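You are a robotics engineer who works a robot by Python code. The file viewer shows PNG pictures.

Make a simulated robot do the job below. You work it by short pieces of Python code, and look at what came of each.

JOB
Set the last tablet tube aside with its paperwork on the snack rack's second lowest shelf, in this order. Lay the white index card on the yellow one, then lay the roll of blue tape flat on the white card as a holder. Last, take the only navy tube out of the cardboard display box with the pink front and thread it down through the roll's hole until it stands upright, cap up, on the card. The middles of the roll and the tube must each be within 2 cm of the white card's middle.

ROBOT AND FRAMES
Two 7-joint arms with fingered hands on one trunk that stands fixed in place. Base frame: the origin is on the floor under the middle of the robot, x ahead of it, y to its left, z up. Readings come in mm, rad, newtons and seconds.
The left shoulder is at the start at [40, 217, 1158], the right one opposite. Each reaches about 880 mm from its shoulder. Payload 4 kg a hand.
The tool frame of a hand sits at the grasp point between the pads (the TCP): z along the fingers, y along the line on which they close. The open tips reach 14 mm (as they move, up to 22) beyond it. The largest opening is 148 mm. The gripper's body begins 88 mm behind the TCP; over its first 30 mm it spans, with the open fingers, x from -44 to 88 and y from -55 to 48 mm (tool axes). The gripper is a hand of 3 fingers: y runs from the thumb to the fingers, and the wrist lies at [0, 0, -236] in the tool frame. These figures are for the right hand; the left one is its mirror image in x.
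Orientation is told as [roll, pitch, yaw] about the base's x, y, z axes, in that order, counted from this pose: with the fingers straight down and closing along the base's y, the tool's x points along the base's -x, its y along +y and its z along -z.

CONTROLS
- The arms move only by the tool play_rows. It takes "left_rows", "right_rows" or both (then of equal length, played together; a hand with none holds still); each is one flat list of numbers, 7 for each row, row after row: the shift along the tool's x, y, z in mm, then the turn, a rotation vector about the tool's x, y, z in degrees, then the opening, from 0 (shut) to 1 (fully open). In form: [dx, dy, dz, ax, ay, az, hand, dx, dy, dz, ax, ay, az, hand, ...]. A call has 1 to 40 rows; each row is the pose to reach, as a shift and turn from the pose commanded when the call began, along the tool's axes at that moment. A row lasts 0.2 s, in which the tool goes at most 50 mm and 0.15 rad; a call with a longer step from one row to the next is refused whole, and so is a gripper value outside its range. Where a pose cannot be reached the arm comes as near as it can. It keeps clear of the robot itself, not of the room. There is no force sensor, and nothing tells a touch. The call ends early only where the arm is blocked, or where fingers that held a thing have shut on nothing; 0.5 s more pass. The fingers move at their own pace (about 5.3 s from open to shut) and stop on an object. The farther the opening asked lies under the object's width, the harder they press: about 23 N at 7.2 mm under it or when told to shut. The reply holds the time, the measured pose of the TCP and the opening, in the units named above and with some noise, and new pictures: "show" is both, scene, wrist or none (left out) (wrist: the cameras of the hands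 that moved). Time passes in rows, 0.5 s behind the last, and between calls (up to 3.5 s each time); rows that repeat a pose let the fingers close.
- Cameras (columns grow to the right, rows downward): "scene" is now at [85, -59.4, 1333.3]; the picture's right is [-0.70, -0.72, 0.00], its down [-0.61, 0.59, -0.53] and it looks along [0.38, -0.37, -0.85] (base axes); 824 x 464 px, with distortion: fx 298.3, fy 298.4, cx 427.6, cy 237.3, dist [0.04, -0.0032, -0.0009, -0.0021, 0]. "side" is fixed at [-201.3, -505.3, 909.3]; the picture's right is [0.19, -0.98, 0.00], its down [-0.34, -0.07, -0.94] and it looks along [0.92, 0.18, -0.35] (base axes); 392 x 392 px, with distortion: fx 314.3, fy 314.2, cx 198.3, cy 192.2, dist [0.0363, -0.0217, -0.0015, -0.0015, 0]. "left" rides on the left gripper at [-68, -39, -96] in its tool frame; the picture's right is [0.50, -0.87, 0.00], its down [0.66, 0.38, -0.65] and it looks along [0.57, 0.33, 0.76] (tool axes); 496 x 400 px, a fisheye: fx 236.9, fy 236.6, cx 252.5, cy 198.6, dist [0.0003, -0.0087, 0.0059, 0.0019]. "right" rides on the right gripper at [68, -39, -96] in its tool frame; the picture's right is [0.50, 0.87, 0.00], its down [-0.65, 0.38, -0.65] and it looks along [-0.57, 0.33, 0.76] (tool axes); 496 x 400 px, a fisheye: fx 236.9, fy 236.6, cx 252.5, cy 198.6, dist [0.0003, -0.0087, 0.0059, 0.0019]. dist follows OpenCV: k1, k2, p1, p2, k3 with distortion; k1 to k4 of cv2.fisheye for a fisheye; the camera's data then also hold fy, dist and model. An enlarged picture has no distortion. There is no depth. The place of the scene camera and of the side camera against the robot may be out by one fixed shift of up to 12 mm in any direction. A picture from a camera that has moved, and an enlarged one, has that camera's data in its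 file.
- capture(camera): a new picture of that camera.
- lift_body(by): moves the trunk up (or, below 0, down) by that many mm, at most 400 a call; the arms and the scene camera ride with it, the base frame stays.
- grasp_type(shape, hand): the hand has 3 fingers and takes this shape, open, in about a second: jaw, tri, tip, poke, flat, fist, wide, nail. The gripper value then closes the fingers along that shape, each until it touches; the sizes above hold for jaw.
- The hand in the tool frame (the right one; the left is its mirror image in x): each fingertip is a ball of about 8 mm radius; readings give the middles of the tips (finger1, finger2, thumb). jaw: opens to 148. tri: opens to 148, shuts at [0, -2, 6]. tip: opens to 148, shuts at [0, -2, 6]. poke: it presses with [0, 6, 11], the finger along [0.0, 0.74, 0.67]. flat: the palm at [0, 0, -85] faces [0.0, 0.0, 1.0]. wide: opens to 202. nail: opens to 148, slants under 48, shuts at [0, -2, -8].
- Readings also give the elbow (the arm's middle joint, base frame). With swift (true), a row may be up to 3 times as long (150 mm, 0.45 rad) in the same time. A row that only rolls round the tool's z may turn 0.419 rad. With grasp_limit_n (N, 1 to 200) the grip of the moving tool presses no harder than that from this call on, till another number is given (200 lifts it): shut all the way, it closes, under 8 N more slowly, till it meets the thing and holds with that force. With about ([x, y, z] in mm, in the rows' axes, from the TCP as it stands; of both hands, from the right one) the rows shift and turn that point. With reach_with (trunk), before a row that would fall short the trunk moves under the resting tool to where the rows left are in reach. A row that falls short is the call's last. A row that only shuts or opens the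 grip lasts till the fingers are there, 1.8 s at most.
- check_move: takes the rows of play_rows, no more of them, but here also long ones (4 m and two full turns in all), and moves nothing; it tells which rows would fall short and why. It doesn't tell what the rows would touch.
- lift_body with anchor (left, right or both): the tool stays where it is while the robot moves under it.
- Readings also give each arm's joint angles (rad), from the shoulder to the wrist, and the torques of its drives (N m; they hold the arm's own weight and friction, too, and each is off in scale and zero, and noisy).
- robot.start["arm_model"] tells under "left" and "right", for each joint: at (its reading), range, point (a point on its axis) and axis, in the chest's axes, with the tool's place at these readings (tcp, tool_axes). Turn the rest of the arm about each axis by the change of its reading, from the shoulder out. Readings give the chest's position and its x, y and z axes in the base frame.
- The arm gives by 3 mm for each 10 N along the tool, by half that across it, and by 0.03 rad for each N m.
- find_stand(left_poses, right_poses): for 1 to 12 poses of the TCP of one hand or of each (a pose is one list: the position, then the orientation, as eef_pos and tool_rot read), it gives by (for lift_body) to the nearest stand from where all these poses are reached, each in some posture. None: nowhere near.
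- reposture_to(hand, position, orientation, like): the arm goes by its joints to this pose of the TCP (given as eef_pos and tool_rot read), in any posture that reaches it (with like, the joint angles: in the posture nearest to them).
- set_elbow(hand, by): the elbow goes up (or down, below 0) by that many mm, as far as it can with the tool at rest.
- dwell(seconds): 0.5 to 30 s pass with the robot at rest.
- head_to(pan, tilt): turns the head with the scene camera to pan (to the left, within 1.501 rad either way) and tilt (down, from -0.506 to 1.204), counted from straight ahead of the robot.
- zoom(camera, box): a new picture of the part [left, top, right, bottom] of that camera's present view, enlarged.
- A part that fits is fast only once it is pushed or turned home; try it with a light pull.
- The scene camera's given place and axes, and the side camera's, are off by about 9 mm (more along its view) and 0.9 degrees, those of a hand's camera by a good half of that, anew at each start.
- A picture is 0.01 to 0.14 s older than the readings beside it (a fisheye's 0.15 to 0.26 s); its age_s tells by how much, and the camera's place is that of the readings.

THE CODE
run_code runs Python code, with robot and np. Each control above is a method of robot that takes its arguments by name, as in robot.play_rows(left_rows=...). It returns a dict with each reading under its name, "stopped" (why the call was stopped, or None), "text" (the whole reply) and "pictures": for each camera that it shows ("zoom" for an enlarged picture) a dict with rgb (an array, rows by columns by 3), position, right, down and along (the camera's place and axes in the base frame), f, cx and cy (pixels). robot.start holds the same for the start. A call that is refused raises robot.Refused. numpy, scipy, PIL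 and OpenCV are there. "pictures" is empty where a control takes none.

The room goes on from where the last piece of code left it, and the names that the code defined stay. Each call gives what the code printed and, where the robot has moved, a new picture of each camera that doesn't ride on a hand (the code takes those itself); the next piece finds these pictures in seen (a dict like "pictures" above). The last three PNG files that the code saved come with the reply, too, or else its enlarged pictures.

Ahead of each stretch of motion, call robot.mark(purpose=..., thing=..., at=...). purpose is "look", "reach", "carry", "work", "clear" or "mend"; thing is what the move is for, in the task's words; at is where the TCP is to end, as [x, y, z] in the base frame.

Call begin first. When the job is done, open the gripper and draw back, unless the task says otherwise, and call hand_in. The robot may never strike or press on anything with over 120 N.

Request:
begin()

```text
The code runs in /workdir/runs/start0.
time: 0.0
left_eef_pos: [380.9, -41.3, 718.9]
left_tool_rot: [0.001, 0.001, -0.001]
left_grip_width: 147.8
left_shape: jaw
left_fingertips: [[-70.9, 40.8, 5.3], [70.8, 41.4, 5.9], [0.0, -82.1, 5.8]]
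left_joint angles: [1.223, 0.115, -1.813, 1.723, -2.454, 1.627, -0.363]
left_joint torques: [16.39, -1.64, 7.44, 2.21, -0.07, 0.07, 0.28]
left_elbow: [382.7, 228.8, 1027.3]
right_eef_pos: [326.7, -504.2, 821.1]
right_tool_rot: [0.001, 0.002, 0.001]
right_grip_width: 147.9
right_shape: jaw
right_fingertips: [[70.9, 42.1, 6.0], [-70.8, 41.2, 5.8], [0.2, -81.9, 5.7]]
right_joint angles: [1.136, -0.031, 1.471, 1.96, 1.134, 2.269, -1.11]
right_joint torques: [19.46, 0.56, -6.44, 1.39, -0.11, 0.09, -0.02]
right_elbow: [371.9, -232.4, 1006.6]
trunk travel left (down, up): [-329.0, 177.0]
chest position: [4.7, -1.9, 1157.4]
chest axes: [[1.0, 0.0, -0.0044], [0.0, 1.0, 0.0013], [0.0044, -0.0013, 1.0]]
head pan, tilt: [-0.773, 1.005]
at 0 s; pictures: scene, side
```

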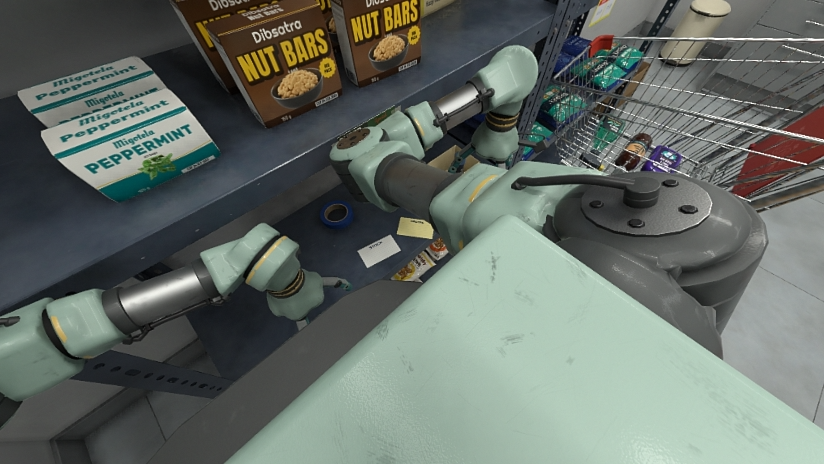

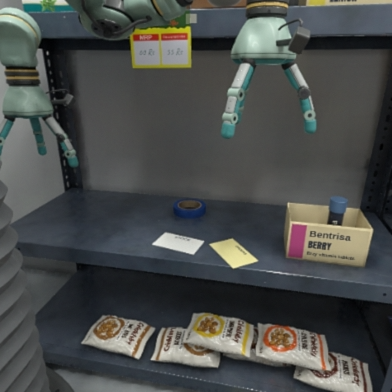

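```python
from PIL import Image
import json
print(robot.start.keys())
print(json.dumps(robot.start['arm_model'],default=str))
for k,p in robot.start['pictures'].items():
    print(k,{a:(b if a!='rgb' else b.shape) for a,b in p.items()})
z=robot.zoom(camera='side',box=[140,180,280,290])
Image.fromarray(z['pictures']['zoom']['rgb']).save('a.png')
print({a:(b if a!='rgb' else b.shape) for a,b in z['pictures']['zoom'].items()})
zs1=z['pictures']['zoom']
z=robot.zoom(camera='side',box=[270,170,390,290])
zs2=z['pictures']['zoom']
Image.fromarray(zs2['rgb']).save('b.png')
r=robot.capture(camera='right')
pr0=r['pictures']['right']
l=robot.capture(camera='left')
pl0=l['pictures']['left']
print({a:(b if a!='rgb' else b.shape) for a,b in pl0.items()})
Image.fromarray(np.hstack([pl0['rgb'],pr0['rgb']])).save('c.png')
```

```text
dict_keys(['stopped', 'text', 'time', 'left_eef_pos', 'left_tool_rot', 'left_grip_width', 'left_shape', 'left_fingertips', 'left_joint angles', 'left_joint torques', 'left_elbow', 'right_eef_pos', 'right_tool_rot', 'right_grip_width', 'right_shape', 'right_fingertips', 'right_joint angles', 'right_joint torques', 'right_elbow', 'trunk travel left (down, up)', 'chest position', 'chest axes', 'head pan, tilt', 'pictures', 'arm_model'])
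{"left": {"at": [1.22278, 0.11589, -1.8127, 1.72351, -2.45393, 1.62595, -0.36373], "range": [[-1.15192, 2.96706], [-0.40143, 2.56563], [-2.56563, 2.56563], [0.03491, 2.51327], [-2.86234, 2.86234], [-2.86234, 2.86234], [-3.00197, 3.00197]], "point": [[34.9, 147.9, 0.8], [34.9, 218.0, 0.7], [137.4, 230.6, -36.0], [377.2, 231.1, -129.4], [394.7, 143.8, -159.1], [372.5, -39.6, -198.4], [372.9, -39.7, -253.4]], "axis": [[0.0, -1.0, 0.0013], [0.3369, 0.0012, 0.9415], [-0.9352, -0.1152, 0.3348], [-0.3532, 0.2369, -0.9051], [0.1176, 0.971, 0.2082], [0.8053, 0.3091, 0.5059], [-0.0077, 0.0015, 1.0]], "slides": [false, false, false, false, false, false, false], "tcp": [374.3, -40.0, -434.1], "tool_axes": [[-1.0, -0.0003, -0.0077], [-0.0003, 1.0, -0.0015], [0.0077, -0.0015, -1.0]]}, "right": {"at": [1.13569, -0.03194, 1.47219, 1.96088, 1.13394, 2.26823, -1.11038], "range": [[-1.15192, 2.96706], [-0.40143, 2.56563], [-2.56563, 2.56563], [0.03491, 2.51327], [-2.86234, 2.86234], [-2.86234, 2.86234], [-3.00197, 3.00197]], "point": [[34.9, -145.0, 1.2], [34.9, -215.1, 1.3], [134.4, -211.7, -44.5], [368.7, -233.6, -148.8], [369.8, -326.9, -139.1], [316.8, -502.9, -95.6], [317.2, -502.9, -150.6]], "axis": [[0.0, -1.0, 0.0013], [-0.4175, -0.0011, -0.9087], [0.9082, 0.0313, -0.4173], [-0.4126, -0.0995, -0.9055], [-0.2806, -0.9318, 0.2303], [0.3884, -0.7764, -0.4963], [0.0078, -0.0011, -1.0]], "slides": [false, false, false, false, false, false, false], "tcp": [318.6, -503.1, -331.2], "tool_axes": [[-1.0, 0.0004, -0.0078], [0.0004, 1.0, -0.0011], [0.0078, -0.0011, -1.0]]}}
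scene {'position': array([  85. ,  -59.4, 1333.3]), 'right': array([-0.6986, -0.7155,  0.0022]), 'down': array([-0.6065,  0.5905, -0.5324]), 'along': array([ 0.3796, -0.3733, -0.8465]), 'f': 298.3, 'cx': 427.6, 'cy': 237.3, 'fy': 298.4, 'dist': array([ 0.04  , -0.0032, -0.0009, -0.0021,  0.    ]), 'model': 'radial', 'age_s': 0.044, 'rgb': (464, 824, 3)}
right {'position': array([ 258.1, -543.5,  917.3]), 'right': array([-0.4986,  0.8668,  0.0012]), 'down': array([0.6575, 0.3774, 0.6522]), 'along': array([ 0.5649,  0.3259, -0.7581]), 'f': 236.9, 'cx': 252.5, 'cy': 198.6, 'fy': 236.6, 'dist': array([ 0.0003, -0.0087,  0.0059,  0.0019]), 'model': 'fisheye', 'age_s': 0.239, 'rgb': (400, 496, 3)}
left {'position': array([449. , -81.6, 815.2]), 'right': array([-0.4984, -0.8669,  0.0015]), 'down': array([-0.6548,  0.3776,  0.6547]), 'along': array([-0.5682,  0.3254, -0.7558]), 'f': 236.9, 'cx': 252.5, 'cy': 198.6, 'fy': 236.6, 'dist': array([ 0.0003, -0.0087,  0.0059,  0.0019]), 'model': 'fisheye', 'age_s': 0.189, 'rgb': (400, 496, 3)}
side {'position': array([-201.3, -505.3,  909.3]), 'right': array([ 0.1909, -0.9816,  0.    ]), 'down': array([-0.3387, -0.0659, -0.9386]), 'along': array([ 0.9213,  0.1792, -0.3451]), 'f': 314.3, 'cx': 198.3, 'cy': 192.2, 'fy': 314.2, 'dist': array([ 0.0363, -0.0217, -0.0015, -0.0015,  0.    ]), 'model': 'radial', 'age_s': 0.034, 'rgb': (392, 392, 3)}
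{'position': array([-201.3, -505.3,  909.3]), 'right': array([ 0.1909, -0.9816,  0.    ]), 'down': array([-0.3387, -0.0659, -0.9386]), 'along': array([ 0.9213,  0.1792, -0.3451]), 'f': 881.7, 'cx': 163.1, 'cy': 76.1, 'age_s': 0.034, 'rgb': (392, 392, 3)}
{'position': array([449. , -81.6, 815.2]), 'right': array([-0.4984, -0.8669,  0.0015]), 'down': array([-0.6548,  0.3776,  0.6547]), 'along': array([-0.5682,  0.3254, -0.7558]), 'f': 236.9, 'cx': 252.5, 'cy': 198.6, 'fy': 236.6, 'dist': array([ 0.0003, -0.0087,  0.0059,  0.0019]), 'model': 'fisheye', 'age_s': 0.189, 'rgb': (400, 496, 3)}
at 0 s; pictures: a.png, b.png, c.png
```

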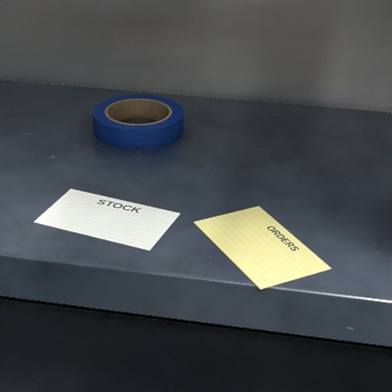

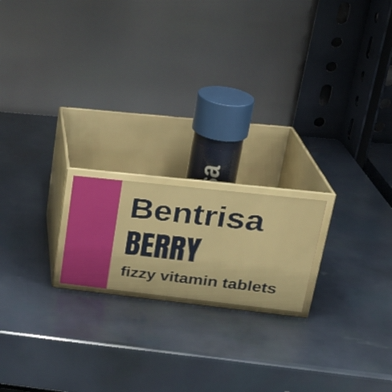

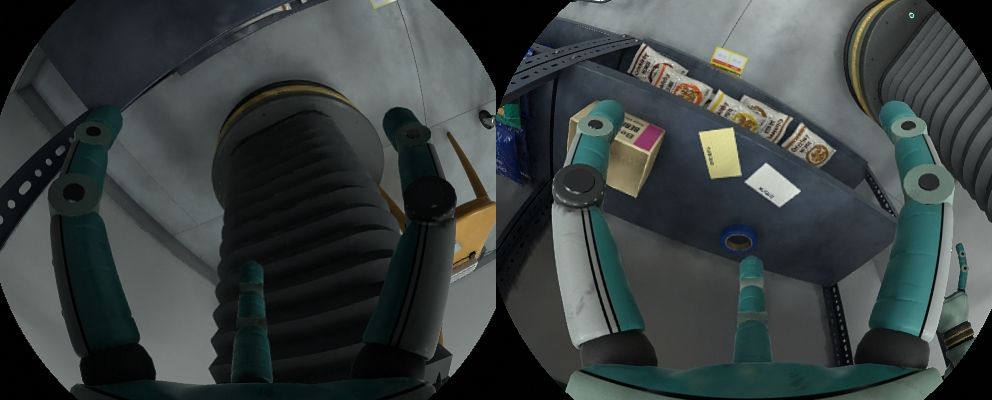

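```python
import cv2
def ray(p,u,v):
    f=p['f']; fy=p.get('fy',f)
    K=np.array([[f,0,p['cx']],[0,fy,p['cy']],[0,0,1.]])
    pt=np.array([[[u,v]]],float)
    m=p.get('model')
    if m=='fisheye': xy=cv2.fisheye.undistortPoints(pt,K,np.array(p['dist'],float))[0,0]
    elif m=='radial': xy=cv2.undistortPoints(pt,K,np.array(p['dist'],float))[0,0]
    else: xy=np.array([(u-p['cx'])/f,(v-p['cy'])/fy])
    d=np.array(p['right'])*xy[0]+np.array(p['down'])*xy[1]+np.array(p['along'])
    return np.array(p['position'],float),d/np.linalg.norm(d)
def proj(p,X):
    X=np.atleast_2d(np.array(X,float))-np.array(p['position'])
    C=np.stack([X@p['right'],X@p['down'],X@p['along']],1)
    f=p['f']; fy=p.get('fy',f)
    K=np.array([[f,0,p['cx']],[0,fy,p['cy']],[0,0,1.]])
    m=p.get('model')
    if m=='fisheye': uv=cv2.fisheye.projectPoints(C[None],np.zeros(3),np.zeros(3),K,np.array(p['dist'],float))[0][0]
    elif m=='radial': uv=cv2.projectPoints(C,np.zeros(3),np.zeros(3),K,np.array(p['dist'],float))[0][:,0]
    else: uv=np.stack([C[:,0]/C[:,2]*f+p['cx'],C[:,1]/C[:,2]*fy+p['cy']],1)
    return uv
def tri(rays):
    A=np.zeros((3,3));b=np.zeros(3)
    for o,d in rays:
        M=np.eye(3)-np.outer(d,d);A+=M;b+=M@o
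    X=np.linalg.solve(A,b)
    return X,[round(float(np.linalg.norm(np.cross(X-o,d))),1) for o,d in rays]
def onz(p,u,v,z):
    o,d=ray(p,u,v); return o+d*(z-o[2])/d[2]
def zoom(cam,box,name=None,scale=2):
    p=robot.zoom(camera=cam,box=box)['pictures']['zoom']
    if name:
        im=Image.fromarray(p['rgb']); im.resize((im.width*scale,im.height*scale),Image.LANCZOS).save(name)
    return p
np.set_printoptions(precision=1,suppress=True)
zA=zoom('scene',[310,190,450,275],'a.png',1)
zB=zoom('right',[190,115,320,265],'b.png',2)
zC=zoom('side',[145,185,265,280],'c.png',2)
for p in (zA,zB,zC): print({a:(b if a!='rgb' else b.shape) for a,b in p.items()})
```

```text
{'position': array([  85. ,  -59.4, 1333.3]), 'right': array([-0.7, -0.7,  0. ]), 'down': array([-0.6,  0.6, -0.5]), 'along': array([ 0.4, -0.4, -0.8]), 'f': 1616.1, 'cx': 667.2, 'cy': 255.9, 'age_s': 0.044, 'rgb': (460, 824, 3)}
{'position': array([ 258.1, -543.5,  917.3]), 'right': array([-0.5,  0.9,  0. ]), 'down': array([0.7, 0.4, 0.7]), 'along': array([ 0.6,  0.3, -0.8]), 'f': 733.6, 'cx': 239.0, 'cy': 278.3, 'age_s': 0.239, 'rgb': (496, 496, 3)}
{'position': array([-201.3, -505.3,  909.3]), 'right': array([ 0.2, -1. ,  0. ]), 'down': array([-0.3, -0.1, -0.9]), 'along': array([ 0.9,  0.2, -0.3]), 'f': 1028.4, 'cx': 173.9, 'cy': 64.2, 'age_s': 0.034, 'rgb': (392, 392, 3)}
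at 0 s; pictures: a.png, b.png, c.png
```

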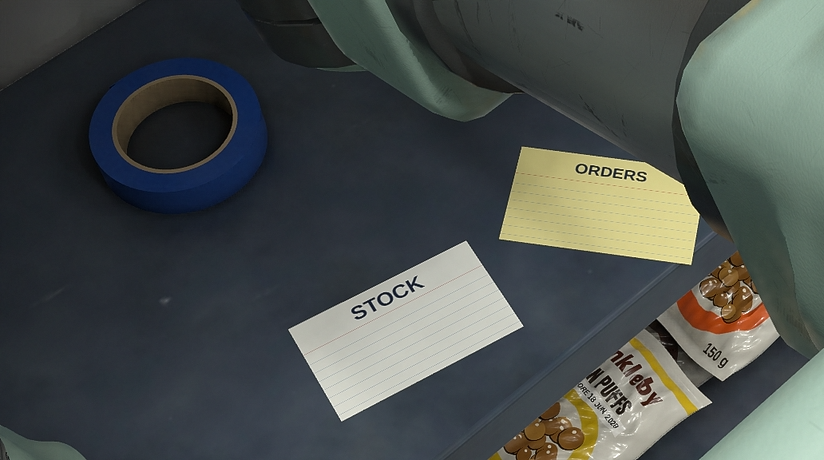

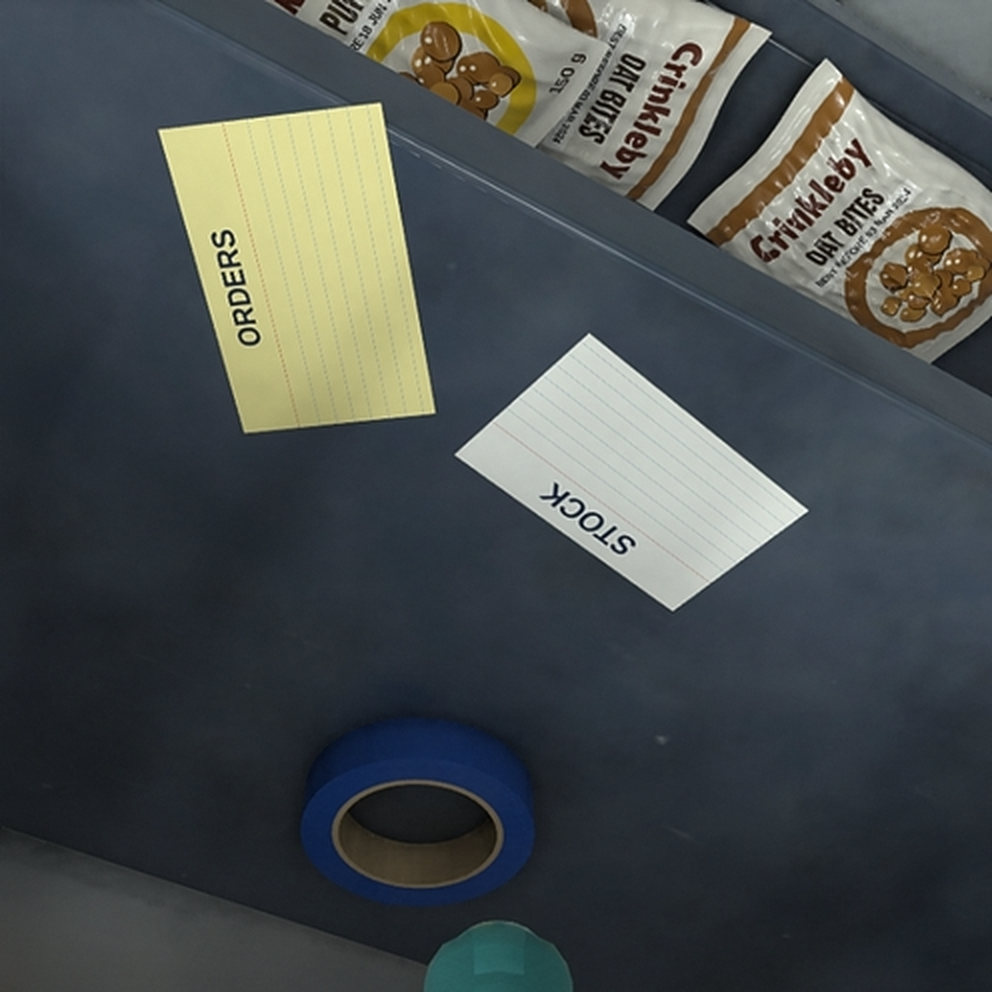

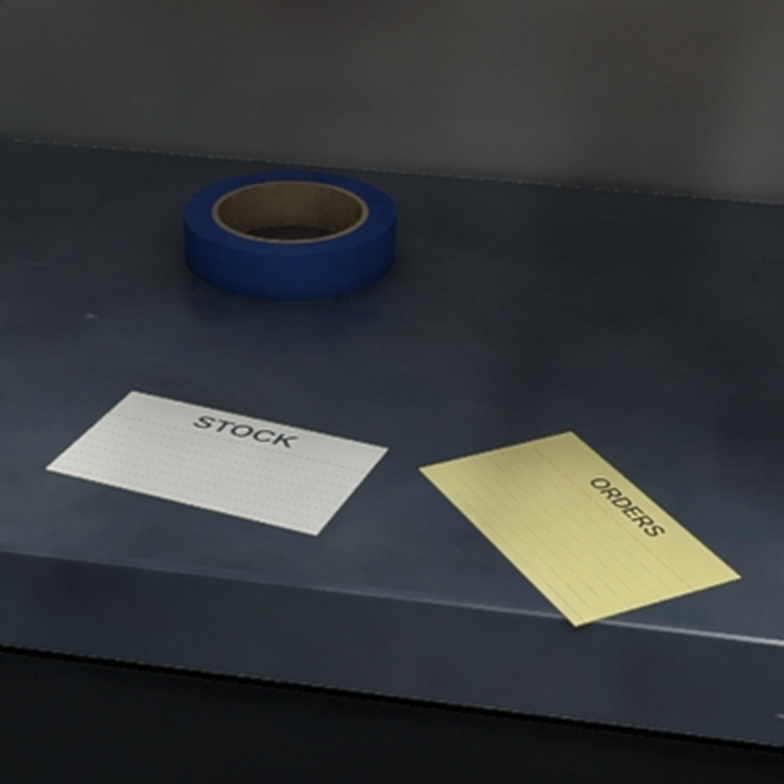

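```python
def h(u,v,s=2): return ((u+.5)/s-.5,(v+.5)/s-.5)
W={'TL':[(288,329),(674,611),(133,391)],'TR':[(466,241),(455,455),(389,449)],'BR':[(523,326),(589,333),(317,535)],'BL':[(341,421),(809,511),(46,468)]}
Y={'TL':[(522,146),(244,433),(571,431)],'TR':[None,(158,129),(741,577)],'BR':[(691,265),(381,102),(577,627)],'BL':[(499,239),(436,413),(418,468)]}
P={}
for n,D in (('W',W),('Y',Y)):
    for k,(a,b,c) in D.items():
        rs=[ray(zB,*h(*b)),ray(zC,*h(*c))]
        if a: rs.append(ray(zA,*a))
        X,e=tri(rs);P[n+k]=X
        print(n,k,X,e, 'pairs', tri(rs[:2])[0], tri([rs[0],rs[-1]])[0], tri(rs[1:])[0] if a else '')
for n in 'WY':
    print([np.linalg.norm(P[n+a]-P[n+b]) for a,b in (('TL','TR'),('TR','BR'),('BR','BL'),('BL','TL'))])
zD=zoom('right',[50,80,190,220],'b.png',2)
zE=zoom('side',[0,0,392,392],'c.png',2)
zF=zoom('scene',[380,100,560,202],'a.png',1)
```

```text
W TL [ 599.3 -246.8  461.3] [15.7, 12.8, 8.8] pairs [ 566.8 -267.6  488.7] [ 610.2 -242.4  434. ] [ 602.2 -242.7  469.2]
W TR [ 572.9 -369.9  459.7] [14.7, 12.0, 10.0] pairs [ 541.  -384.1  488.8] [ 586.  -369.1  428.1] [ 577.1 -365.3  465.4]
W BR [ 499.4 -354.1  459.8] [15.0, 11.1, 10.0] pairs [ 474.7 -368.   485.3] [ 508.7 -353.   430. ] [ 504.8 -349.2  464.3]
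W BL [ 526.  -230.8  461.2] [15.6, 12.0, 8.8] pairs [ 500.7 -250.4  485.3] [ 533.8 -226.3  435.4] [ 529.8 -226.4  468.4]
Y TL [ 604.1 -446.3  460. ] [14.6, 11.9, 10.5] pairs [ 567.5 -456.4  491.7] [ 622.1 -449.4  423.2] [ 608.4 -441.5  465.2]
Y TR [ 477.1 -527.1  487.1] [4.5, 4.5] pairs [ 477.1 -527.1  487.1] [ 477.1 -527.1  487.1] 
Y BR [ 458.1 -462.   459.2] [14.1, 9.7, 11.2] pairs [ 436.6 -470.1  483.9] [ 468.2 -465.3  424.9] [ 465.5 -457.7  460.2]
Y BL [ 558.6 -385.8  460.3] [15.0, 11.6, 10.0] pairs [ 528.2 -398.8  488.7] [ 571.9 -386.1  427.6] [ 562.9 -380.9  465.9]
[np.float64(125.93751503386844), np.float64(75.18401571601271), np.float64(126.13895545550652), np.float64(75.05187182689987)]
[np.float64(152.9373378372288), np.float64(73.25652358862305), np.float64(126.15569373916338), np.float64(75.71032686249376)]
at 0 s; pictures: b.png, c.png, a.png
```

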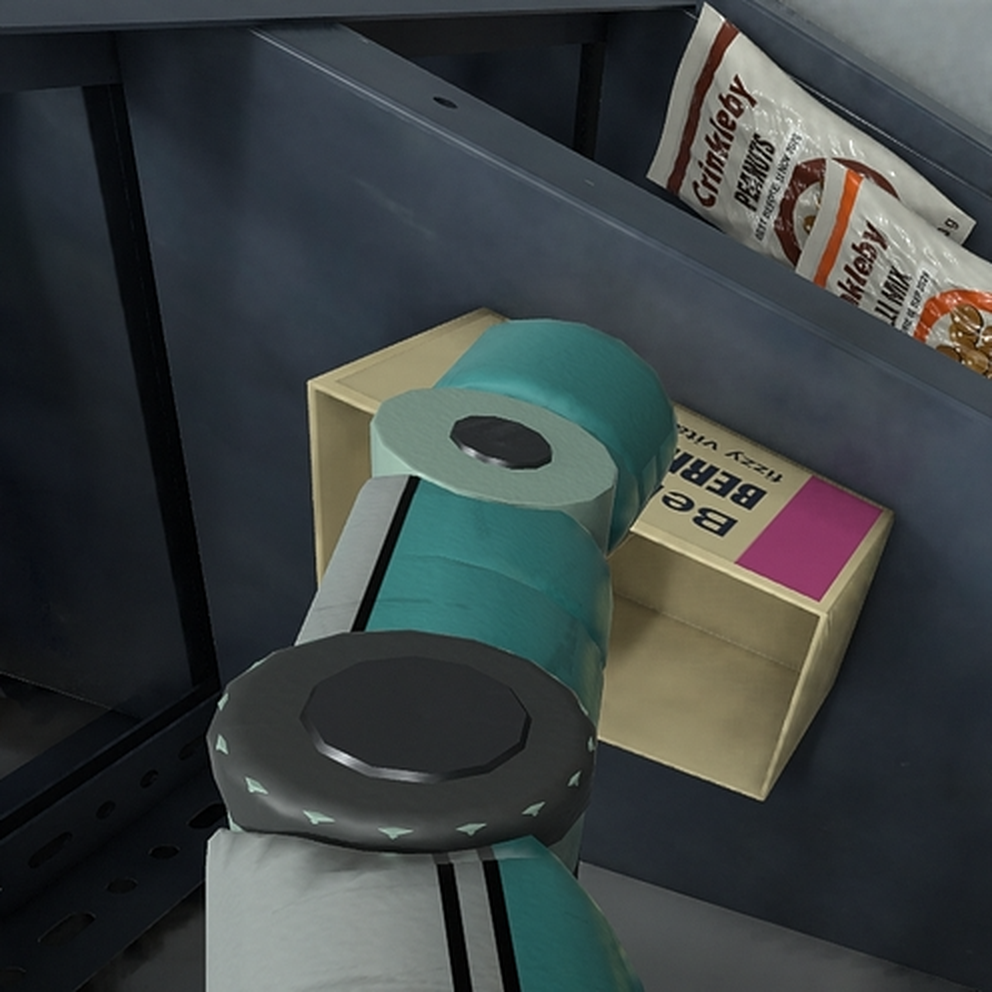

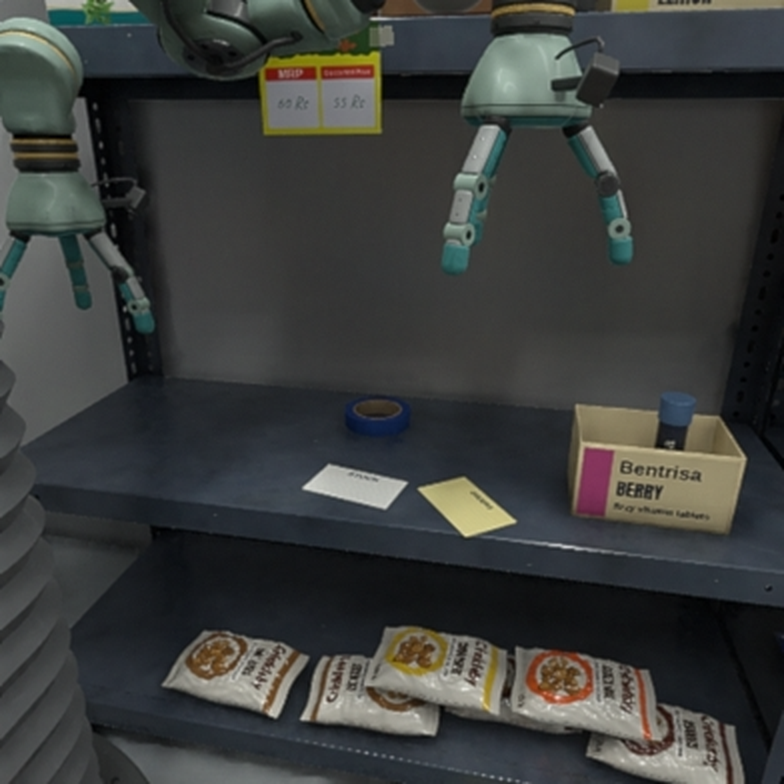

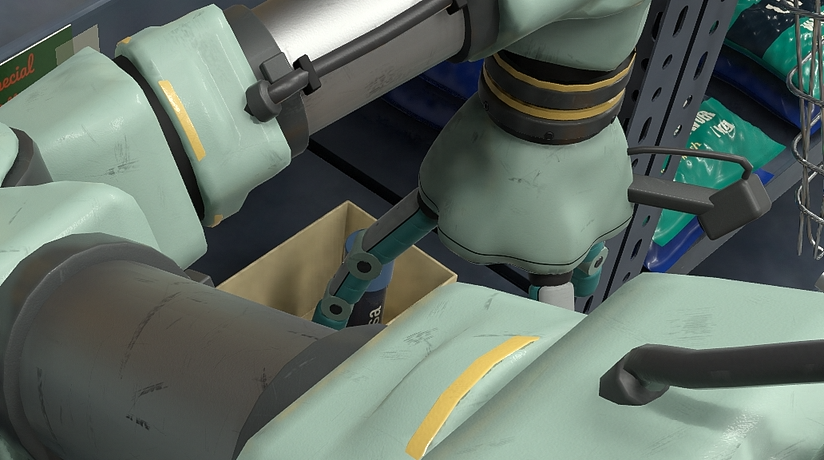

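```python
zG=zoom('side',[205,20,335,150],'a.png',2)
zH=zoom('side',[0,75,110,185],'b.png',2)
im=Image.fromarray(pr0['rgb']); im.resize((992,800),Image.LANCZOS).save('c.png')
```

```text
at 0 s; pictures: a.png, b.png, c.png
```

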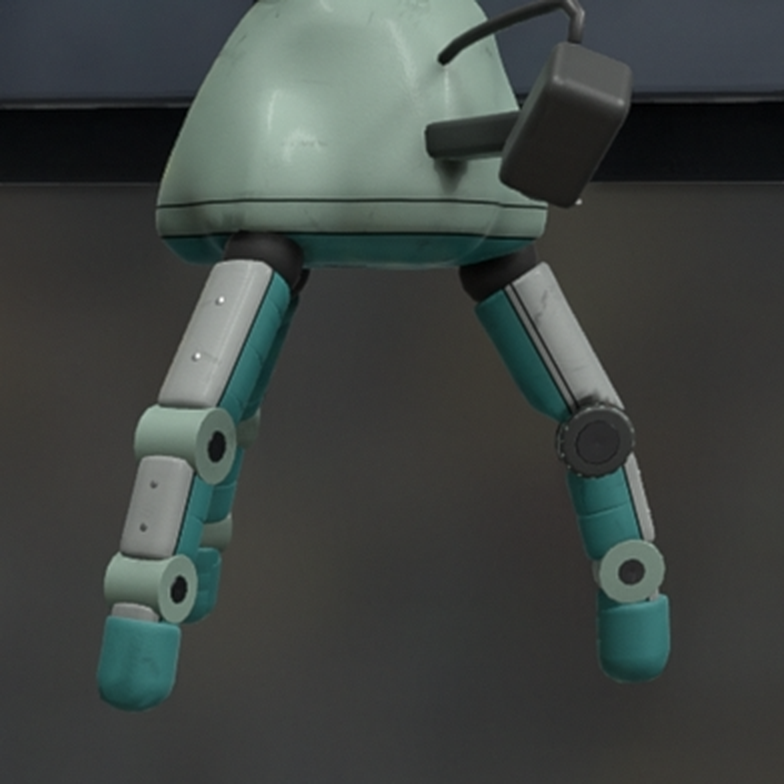

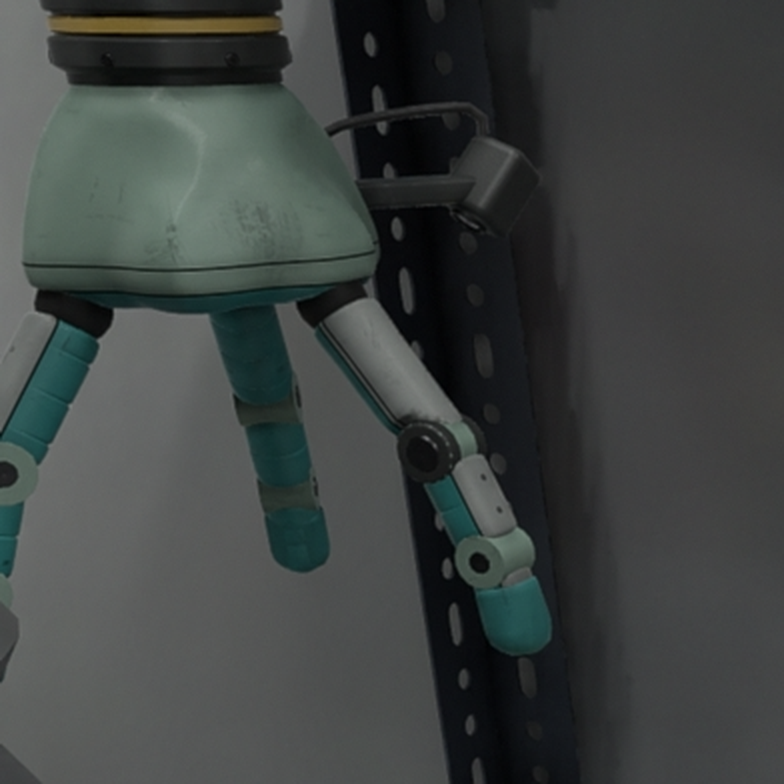

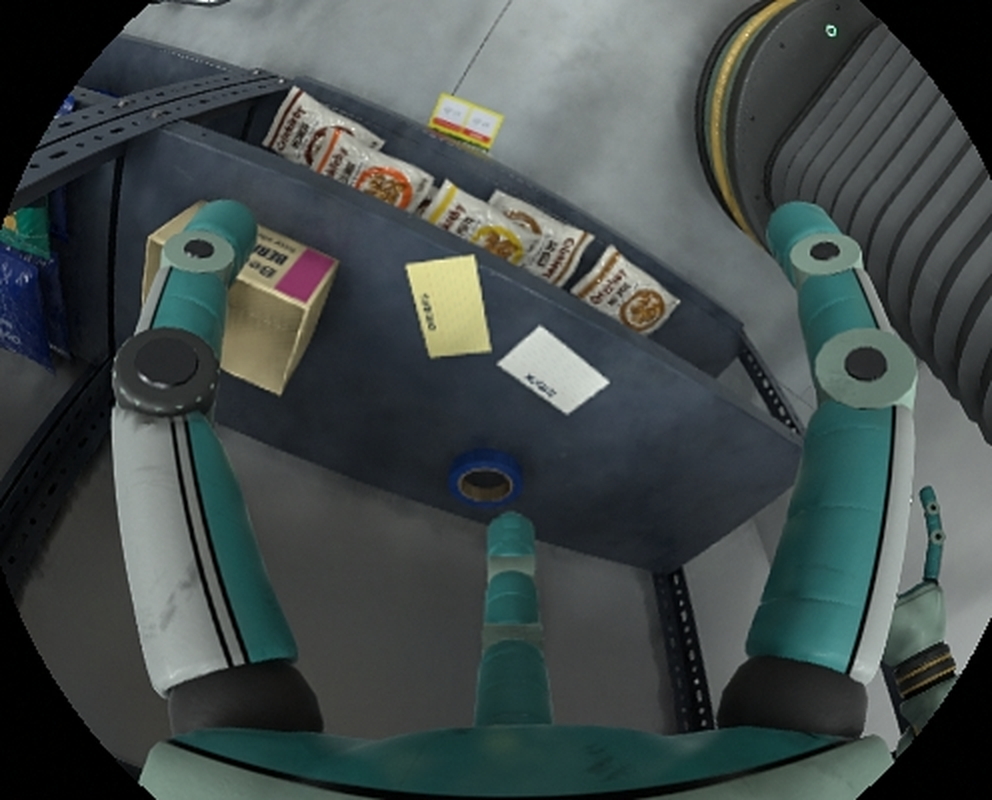

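```python
from scipy.spatial.transform import Rotation as Rot
R0=np.diag([-1.,1,-1])
def Rof(rpy): return Rot.from_euler('xyz',rpy).as_matrix()@R0
def rpyof(R): return Rot.from_matrix(R@R0.T).as_euler('xyz')
def tips(s,hand='right'):
    return np.array(s[hand+'_eef_pos'])+np.array(s[hand+'_fingertips'])@Rof(s[hand+'_tool_rot']).T
S0=robot.start
T=tips(S0)
zs=[]
ims=[]
for t,c in zip(T,[(400,115),(255,266),(112,114)]):
    p=zoom('right',[c[0]-30,c[1]-30,c[0]+30,c[1]+30]); zs.append(p)
    im=p['rgb'].copy(); uv=proj(p,t)[0]; rr=p['f']*8/np.linalg.norm(t-p['position'])
    print(uv,rr,p['f'],p['cx'],p['cy'],p['along'])
    cv2.circle(im,(int(uv[0]),int(uv[1])),int(rr),(255,0,0),1); ims.append(im)
Image.fromarray(np.hstack(ims)).save('a.png')
print(proj(zG,T)*2, proj(zH,tips(S0,'left'))*2)
```

```text
[147.5 344.4] 62.03589600946992 1011.9 -558.8 713.4 [ 0.6  0.3 -0.8]
[229.9 255.8] 74.17612653406144 1767.4 227.5 -281.5 [ 0.6  0.3 -0.8]
[301.3 342.7] 65.25018206532032 1060.4 1040.5 732.8 [ 0.6  0.3 -0.8]
[[144.5 748.3]
 [193.1 657.4]
 [639.4 712.9]] [[306.6 623.1]
 [-20.8 752.9]
 [522.8 705.4]]
at 0 s; pictures: a.png
```

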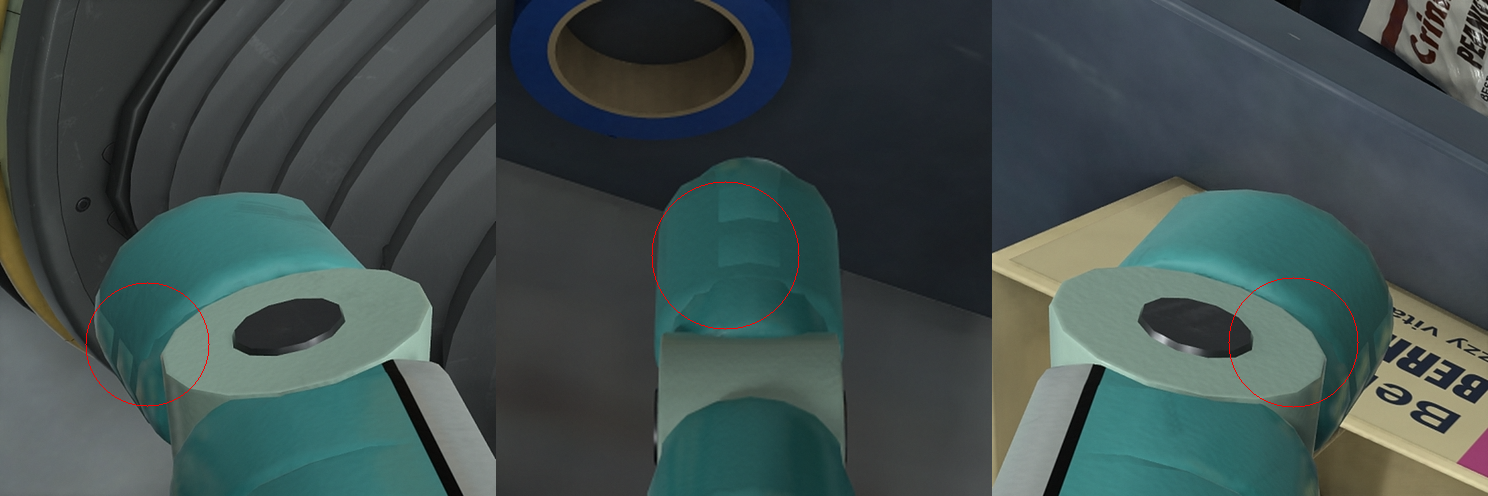

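```python
from scipy.optimize import least_squares
sil=[[(96,320),(107,270),(133,236),(190,201),(240,192),(275,195),(301,204),(110,370)],
[(x-496,y) for x,y in [(661,215),(680,180),(715,160),(745,157),(785,164),(818,185),(835,220)]],
[(x-992,y) for x,y in [(1187,197),(1240,189),(1285,195),(1335,212),(1370,250),(1389,295),(1393,320),(1378,370)]]]
tipuv=[]
for p,s,t in zip(zs,sil,T):
    D=np.array([ray(p,*q)[1] for q in s]); a=np.linalg.lstsq(D,np.ones(len(D)),rcond=None)[0]
    ang=np.arccos(1/np.linalg.norm(a)); a/=np.linalg.norm(a)
    print(np.sin(ang)*np.linalg.norm(t-p['position'])); tipuv.append(proj(p,p['position']+a*100)[0])
print(tipuv)
def Rc(p):
    M=np.stack([p['right'],p['down'],p['along']],1); u,_,v=np.linalg.svd(M); return u@v
CAL={'side':np.zeros(6),'scene':np.zeros(6),'right':np.zeros(6)}
def cor(p,cam,c=None):
    c=CAL[cam] if c is None else c
    M=Rc(p); q=dict(p); q['position']=np.array(p['position'])+M@c[:3]
    M2=M@Rot.from_rotvec(np.radians(c[3:])).as_matrix()
    q['right'],q['down'],q['along']=M2.T; return q
OBS=[]  # cam, pose matrix, position, cam-frame ray, point name or xyz, sigma(mm at range 500)
def add(cam,p,uv,pt,sig=0.6):
    o,d=ray(p,*uv); M=Rc(p); OBS.append((cam,M,o,M.T@d,pt,sig))
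for n,D in (('W',W),('Y',Y)):
    for k,(a,b,c) in D.items():
        if a: add('scene',zA,a,n+k)
        add('right',zB,h(*b),n+k); add('side',zC,h(*c),n+k)
for p,uv,t in zip(zs,tipuv,T): add('right',p,uv,t,1.0)
TL=tips(S0,'left')
add('side',zG,h(136,676),T[0],1.5);add('side',zG,h(633,650),T[2],1.5)
add('side',zH,h(516,624),TL[2],1.5);add('side',zH,h(300,546),TL[0],1.5)
# box corners
add('right',zD,h(826,611),'B_FLt');add('side',zs2,(69,168),'B_FLt')
add('right',zD,h(309,382),'B_FRt');add('side',zs2,(335,194),'B_FRt');add('scene',zF,(458,275),'B_FRt')
add('right',zD,h(764,800),'B_BLt');add('side',zs2,(60,106),'B_BLt')
add('side',zs2,(292,127),'B_BRt');add('scene',zF,(348,201),'B_BRt')
add('right',zD,h(895,511),'B_FLb');add('side',zs2,(54,286),'B_FLb')
add('right',zD,h(484,309),'B_FRb');add('side',zs2,(309,317),'B_FRb')
add('scene',zA,(175,124),'tape',1);add('right',zB,h(418,833),'tape',1);add('side',zC,h(290,211),'tape',1)
def solve(extra=None,verbose=True):
    names=sorted({o[4] for o in OBS if isinstance(o[4],str)}); cams=list(CAL)
    X0=[]
    for n in names: X0.append(tri([(o[2],o[1]@o[3]) for o in OBS if isinstance(o[4],str) and o[4]==n])[0])
    x0=np.concatenate([np.concatenate([CAL[c] for c in cams]),np.ravel(X0),[460.]])
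    pri={'side':[9,9,11,.6,.6,.6],'scene':[9,9,11,.6,.6,.6],'right':[3,3,5,.4,.4,.4]}
    def f(x):
        C={c:x[6*i:6*i+6] for i,c in enumerate(cams)}; RC={c:Rot.from_rotvec(np.radians(C[c][3:])).as_matrix() for c in cams}
        X=dict(zip(names,x[18:-1].reshape(-1,3))); r=[]
        for cam,M,o,d,pt,sig in OBS:
            Q=X[pt] if isinstance(pt,str) else pt
            r.extend(np.cross(Q-o-M@C[cam][:3],M@RC[cam]@d)/sig)
        for c in cams: r.extend(C[c]/pri[c])
        for n in names:
            if n[0] in 'WY' or n.endswith('b'): r.append((X[n][2]-x[-1])/.4)
        if extra: r.extend(extra(X))
        return np.array(r)
    s=least_squares(f,x0); x=s.x; cov=np.linalg.inv(s.jac.T@s.jac); sd=np.sqrt(np.diag(cov))
    for i,c in enumerate(cams): CAL[c]=x[6*i:6*i+6].copy()
    X=dict(zip(names,x[18:-1].reshape(-1,3)))
    if verbose:
        print('cost',s.cost,'n',len(OBS),'shelf z',x[-1],sd[-1]); print(CAL)
        for i,n in enumerate(names): print(n,X[n],sd[18+3*i:21+3*i])
    return X,x[-1]
P,ZS=solve()
for n in 'WY':
    print([round(np.linalg.norm(P[n+a]-P[n+b]),1) for a,b in (('TL','TR'),('TR','BR'),('BR','BL'),('BL','TL'))])
```

```text
9.487037698209765
9.743582396400056
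9.498464153415688
[array([209.1, 300.1]), array([250.8, 251.8]), array([285. , 298.7])]
cost 8.649289279393274 n 46 shelf z 443.73279111567433 3.0305028468403
{'side': array([ 3.6,  9.1, -0.5, -1.1, -0.1, -0.5]), 'scene': array([ 6.6,  2.3, -5.8,  0.2,  0.4, -0.3]), 'right': array([-1.4,  1.7,  5.1, -0.2, -0.2,  0. ])}
B_BLt [ 657.1 -601.4  549.7] [4.7 1.9 3.1]
B_BRt [ 654.1 -789.7  548.6] [4.  3.2 3. ]
B_FLb [ 533.6 -600.1  443.9] [3.2 1.7 3.1]
B_FLt [ 531.2 -600.   550.8] [3.  1.5 2.6]
B_FRb [ 531.3 -789.3  443.7] [3.2 2.9 3.1]
B_FRt [ 530.2 -787.9  550. ] [3.  2.8 2.7]
WBL [ 527.2 -235.1  443.8] [3.5 1.7 3. ]
WBR [ 500.  -360.   443.7] [3.1 1.2 3. ]
WTL [ 601.6 -251.3  443.7] [4.  1.7 3.1]
WTR [ 574.4 -376.1  443.6] [3.6 1.2 3.1]
YBL [ 560.4 -392.1  443.8] [3.5 1.2 3. ]
YBR [ 458.3 -469.3  443.7] [2.7 1.1 3. ]
YTL [ 606.5 -453.4  443.7] [3.8 1.3 3.1]
YTR [ 504.4 -530.1  443.8] [3.  1.3 3. ]
tape [ 767.3 -288.4  466.6] [5.5 1.7 3.6]
[np.float64(127.6), np.float64(76.1), np.float64(127.8), np.float64(76.1)]
[np.float64(127.7), np.float64(76.3), np.float64(127.9), np.float64(76.7)]
at 0 s; pictures: none, as the robot has not moved
```

```python
def cardsize(X):
    r=[]
    for n in 'WY':
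        for (a,b),L in zip((('TL','TR'),('TR','BR'),('BR','BL'),('BL','TL')),(127,76.2,127,76.2)):
            r.append((np.linalg.norm(X[n+a]-X[n+b])-L)/.6)
    return r
P,ZS=solve(cardsize)
def onx(p,u,v,x):
    o,d=ray(p,u,v); return o+d*(x-o[0])/d[0]
cA,cB,cC,cD,cE,cF,c2=cor(zA,'scene'),cor(zB,'right'),cor(zC,'side'),cor(zD,'right'),cor(zE,'side'),cor(zF,'scene'),cor(zs2,'side')
cS=cor(S0['pictures']['scene'],'scene')
print('edge',onz(cB,*h(180,0),ZS),onz(cB,*h(600,243),ZS),onz(cB,*h(990,455),ZS),onz(cC,*h(780,641),ZS),onz(cC,*h(10,553),ZS),onz(cA,440,458,ZS),onz(cA,712,235,ZS),onz(cD,*h(250,30),ZS))
print('back',onz(cB,*h(0,828),ZS),onz(cB,*h(420,965),ZS),onz(cC,*h(780,203),ZS))
print('lip bottom',onx(cC,*h(10,646),467),onx(cC,*h(780,745),467),onx(cB,*h(990,390),467))
print('upper shelf',onx(cE,*h(700,72),467),onx(cE,*h(700,10),467),onx(cE,*h(120,77),467), onx(cS,100,252,467),onx(cS,100,280,467),onx(cS,500,45,467))
print('tag',onx(cE,*h(262,134),465),onx(cE,*h(381,133),465),onx(cE,*h(381,55),465))
zt=P['tape'][2]
print('tape',[onz(cB,*h(*q),zt) for q in [(301,830),(535,830),(337,833),(498,833)]],[onz(cA,*q,zt) for q in [(89,135),(262,115),(116,130),(233,118)]])
print('tube',tri([ray(c2,224,96),ray(cF,368,243)]))
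for x in (580,600,620): print(x,[onx(c2,*q,x) for q in [(224,96),(196,96),(252,98),(192,150),(243,153),(193,131)]])
zI=zoom('scene',[0,0,824,464],'a.png',2)
```

```text
cost 9.309105124066438 n 46 shelf z 445.41265829880797 1.6914420674321327
{'side': array([ 4.2,  9.1,  0.6, -1. , -0.1, -0.5]), 'scene': array([ 7.4,  2.9, -3.2,  0.2,  0.5, -0.3]), 'right': array([-1.6,  1.9,  5. , -0.1, -0.1,  0. ])}
B_BLt [ 655.  -600.7  551.1] [3.1 1.4 2.4]
B_BRt [ 652.4 -788.3  550. ] [2.7 2.1 2.3]
B_FLb [ 532.1 -599.5  445.5] [2.1 1.3 1.7]
B_FLt [ 529.9 -599.4  552. ] [2.1 1.2 1.9]
B_FRb [ 530.  -788.   445.3] [2.4 1.9 1.7]
B_FRt [ 529.1 -786.6  551.3] [2.3 1.9 1.9]
WBL [ 525.2 -236.   445.5] [1.8 1.2 1.7]
WBR [ 498.3 -360.3  445.4] [1.8 1.1 1.7]
WTL [ 599.5 -252.1  445.4] [1.9 1.2 1.7]
WTR [ 572.7 -376.3  445.3] [1.8 1.2 1.7]
YBL [ 558.5 -392.4  445.5] [1.8 1.1 1.7]
YBR [ 457.1 -469.2  445.3] [1.7 1.1 1.7]
YTL [ 604.5 -453.3  445.4] [1.9 1.2 1.7]
YTR [ 503.1 -529.8  445.4] [1.8 1.1 1.7]
tape [ 764.4 -288.9  468.3] [2.8 1.6 2.6]
edge [ 458.8 -540.2  445.4] [ 464.8 -377.3  445.4] [ 466.7 -191.2  445.4] [ 463.3 -544.7  445.4] [ 460.2 -243.5  445.4] [ 464.5 -263.5  445.4] [ 464.1 -495.4  445.4] [ 464.6 -869.3  445.4]
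back [ 890.8 -460.6  445.4] [ 891.1 -220.5  445.4] [ 885.9 -543.1  445.4]
lip bottom [ 467.  -238.3  395.9] [ 467.  -548.7  396.1] [ 467.  -169.3  383.4]
upper shelf [ 467.  -652.6  956.6] [ 467.  -644.4 1005.2] [467.  -79.  957.4] [ 467.    82.1 1015.4] [467.  109.7 980. ] [ 467.  -667.4 1004.3]
tag [ 465.  -234.7  902.5] [ 465.  -361.3  904.2] [ 465.  -361.4  974. ]
tape [array([ 789.8, -339. ,  468.3]), array([ 734. , -241.8,  468.3]), array([ 783.3, -323. ,  468.3]), array([ 744.8, -256. ,  468.3])] [array([ 796.1, -242.4,  468.3]), array([ 730.5, -334.9,  468.3]), array([ 787.2, -257.6,  468.3]), array([ 741.8, -319.5,  468.3])]
tube (array([ 567. , -710. ,  606.7]), [1.3, 1.3])
580 [array([ 580. , -712.5,  600.8]), array([ 580. , -692.5,  599. ]), array([ 580. , -732.6,  600.9]), array([ 580. , -696.3,  553.5]), array([ 580. , -733.8,  554.7]), array([ 580. , -694.6,  569.7])]
600 [array([ 600. , -717.7,  593.2]), array([ 600. , -697.1,  591.3]), array([ 600. , -738.3,  593.3]), array([ 600. , -701.1,  544.6]), array([ 600. , -739.5,  545.8]), array([ 600. , -699.4,  561.2])]
620 [array([ 620. , -722.9,  585.5]), array([ 620. , -701.8,  583.6]), array([ 620. , -744. ,  585.6]), array([ 620. , -705.8,  535.7]), array([ 620. , -745.2,  537. ]), array([ 620. , -704.1,  552.8])]
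at 0 s; pictures: a.png
```

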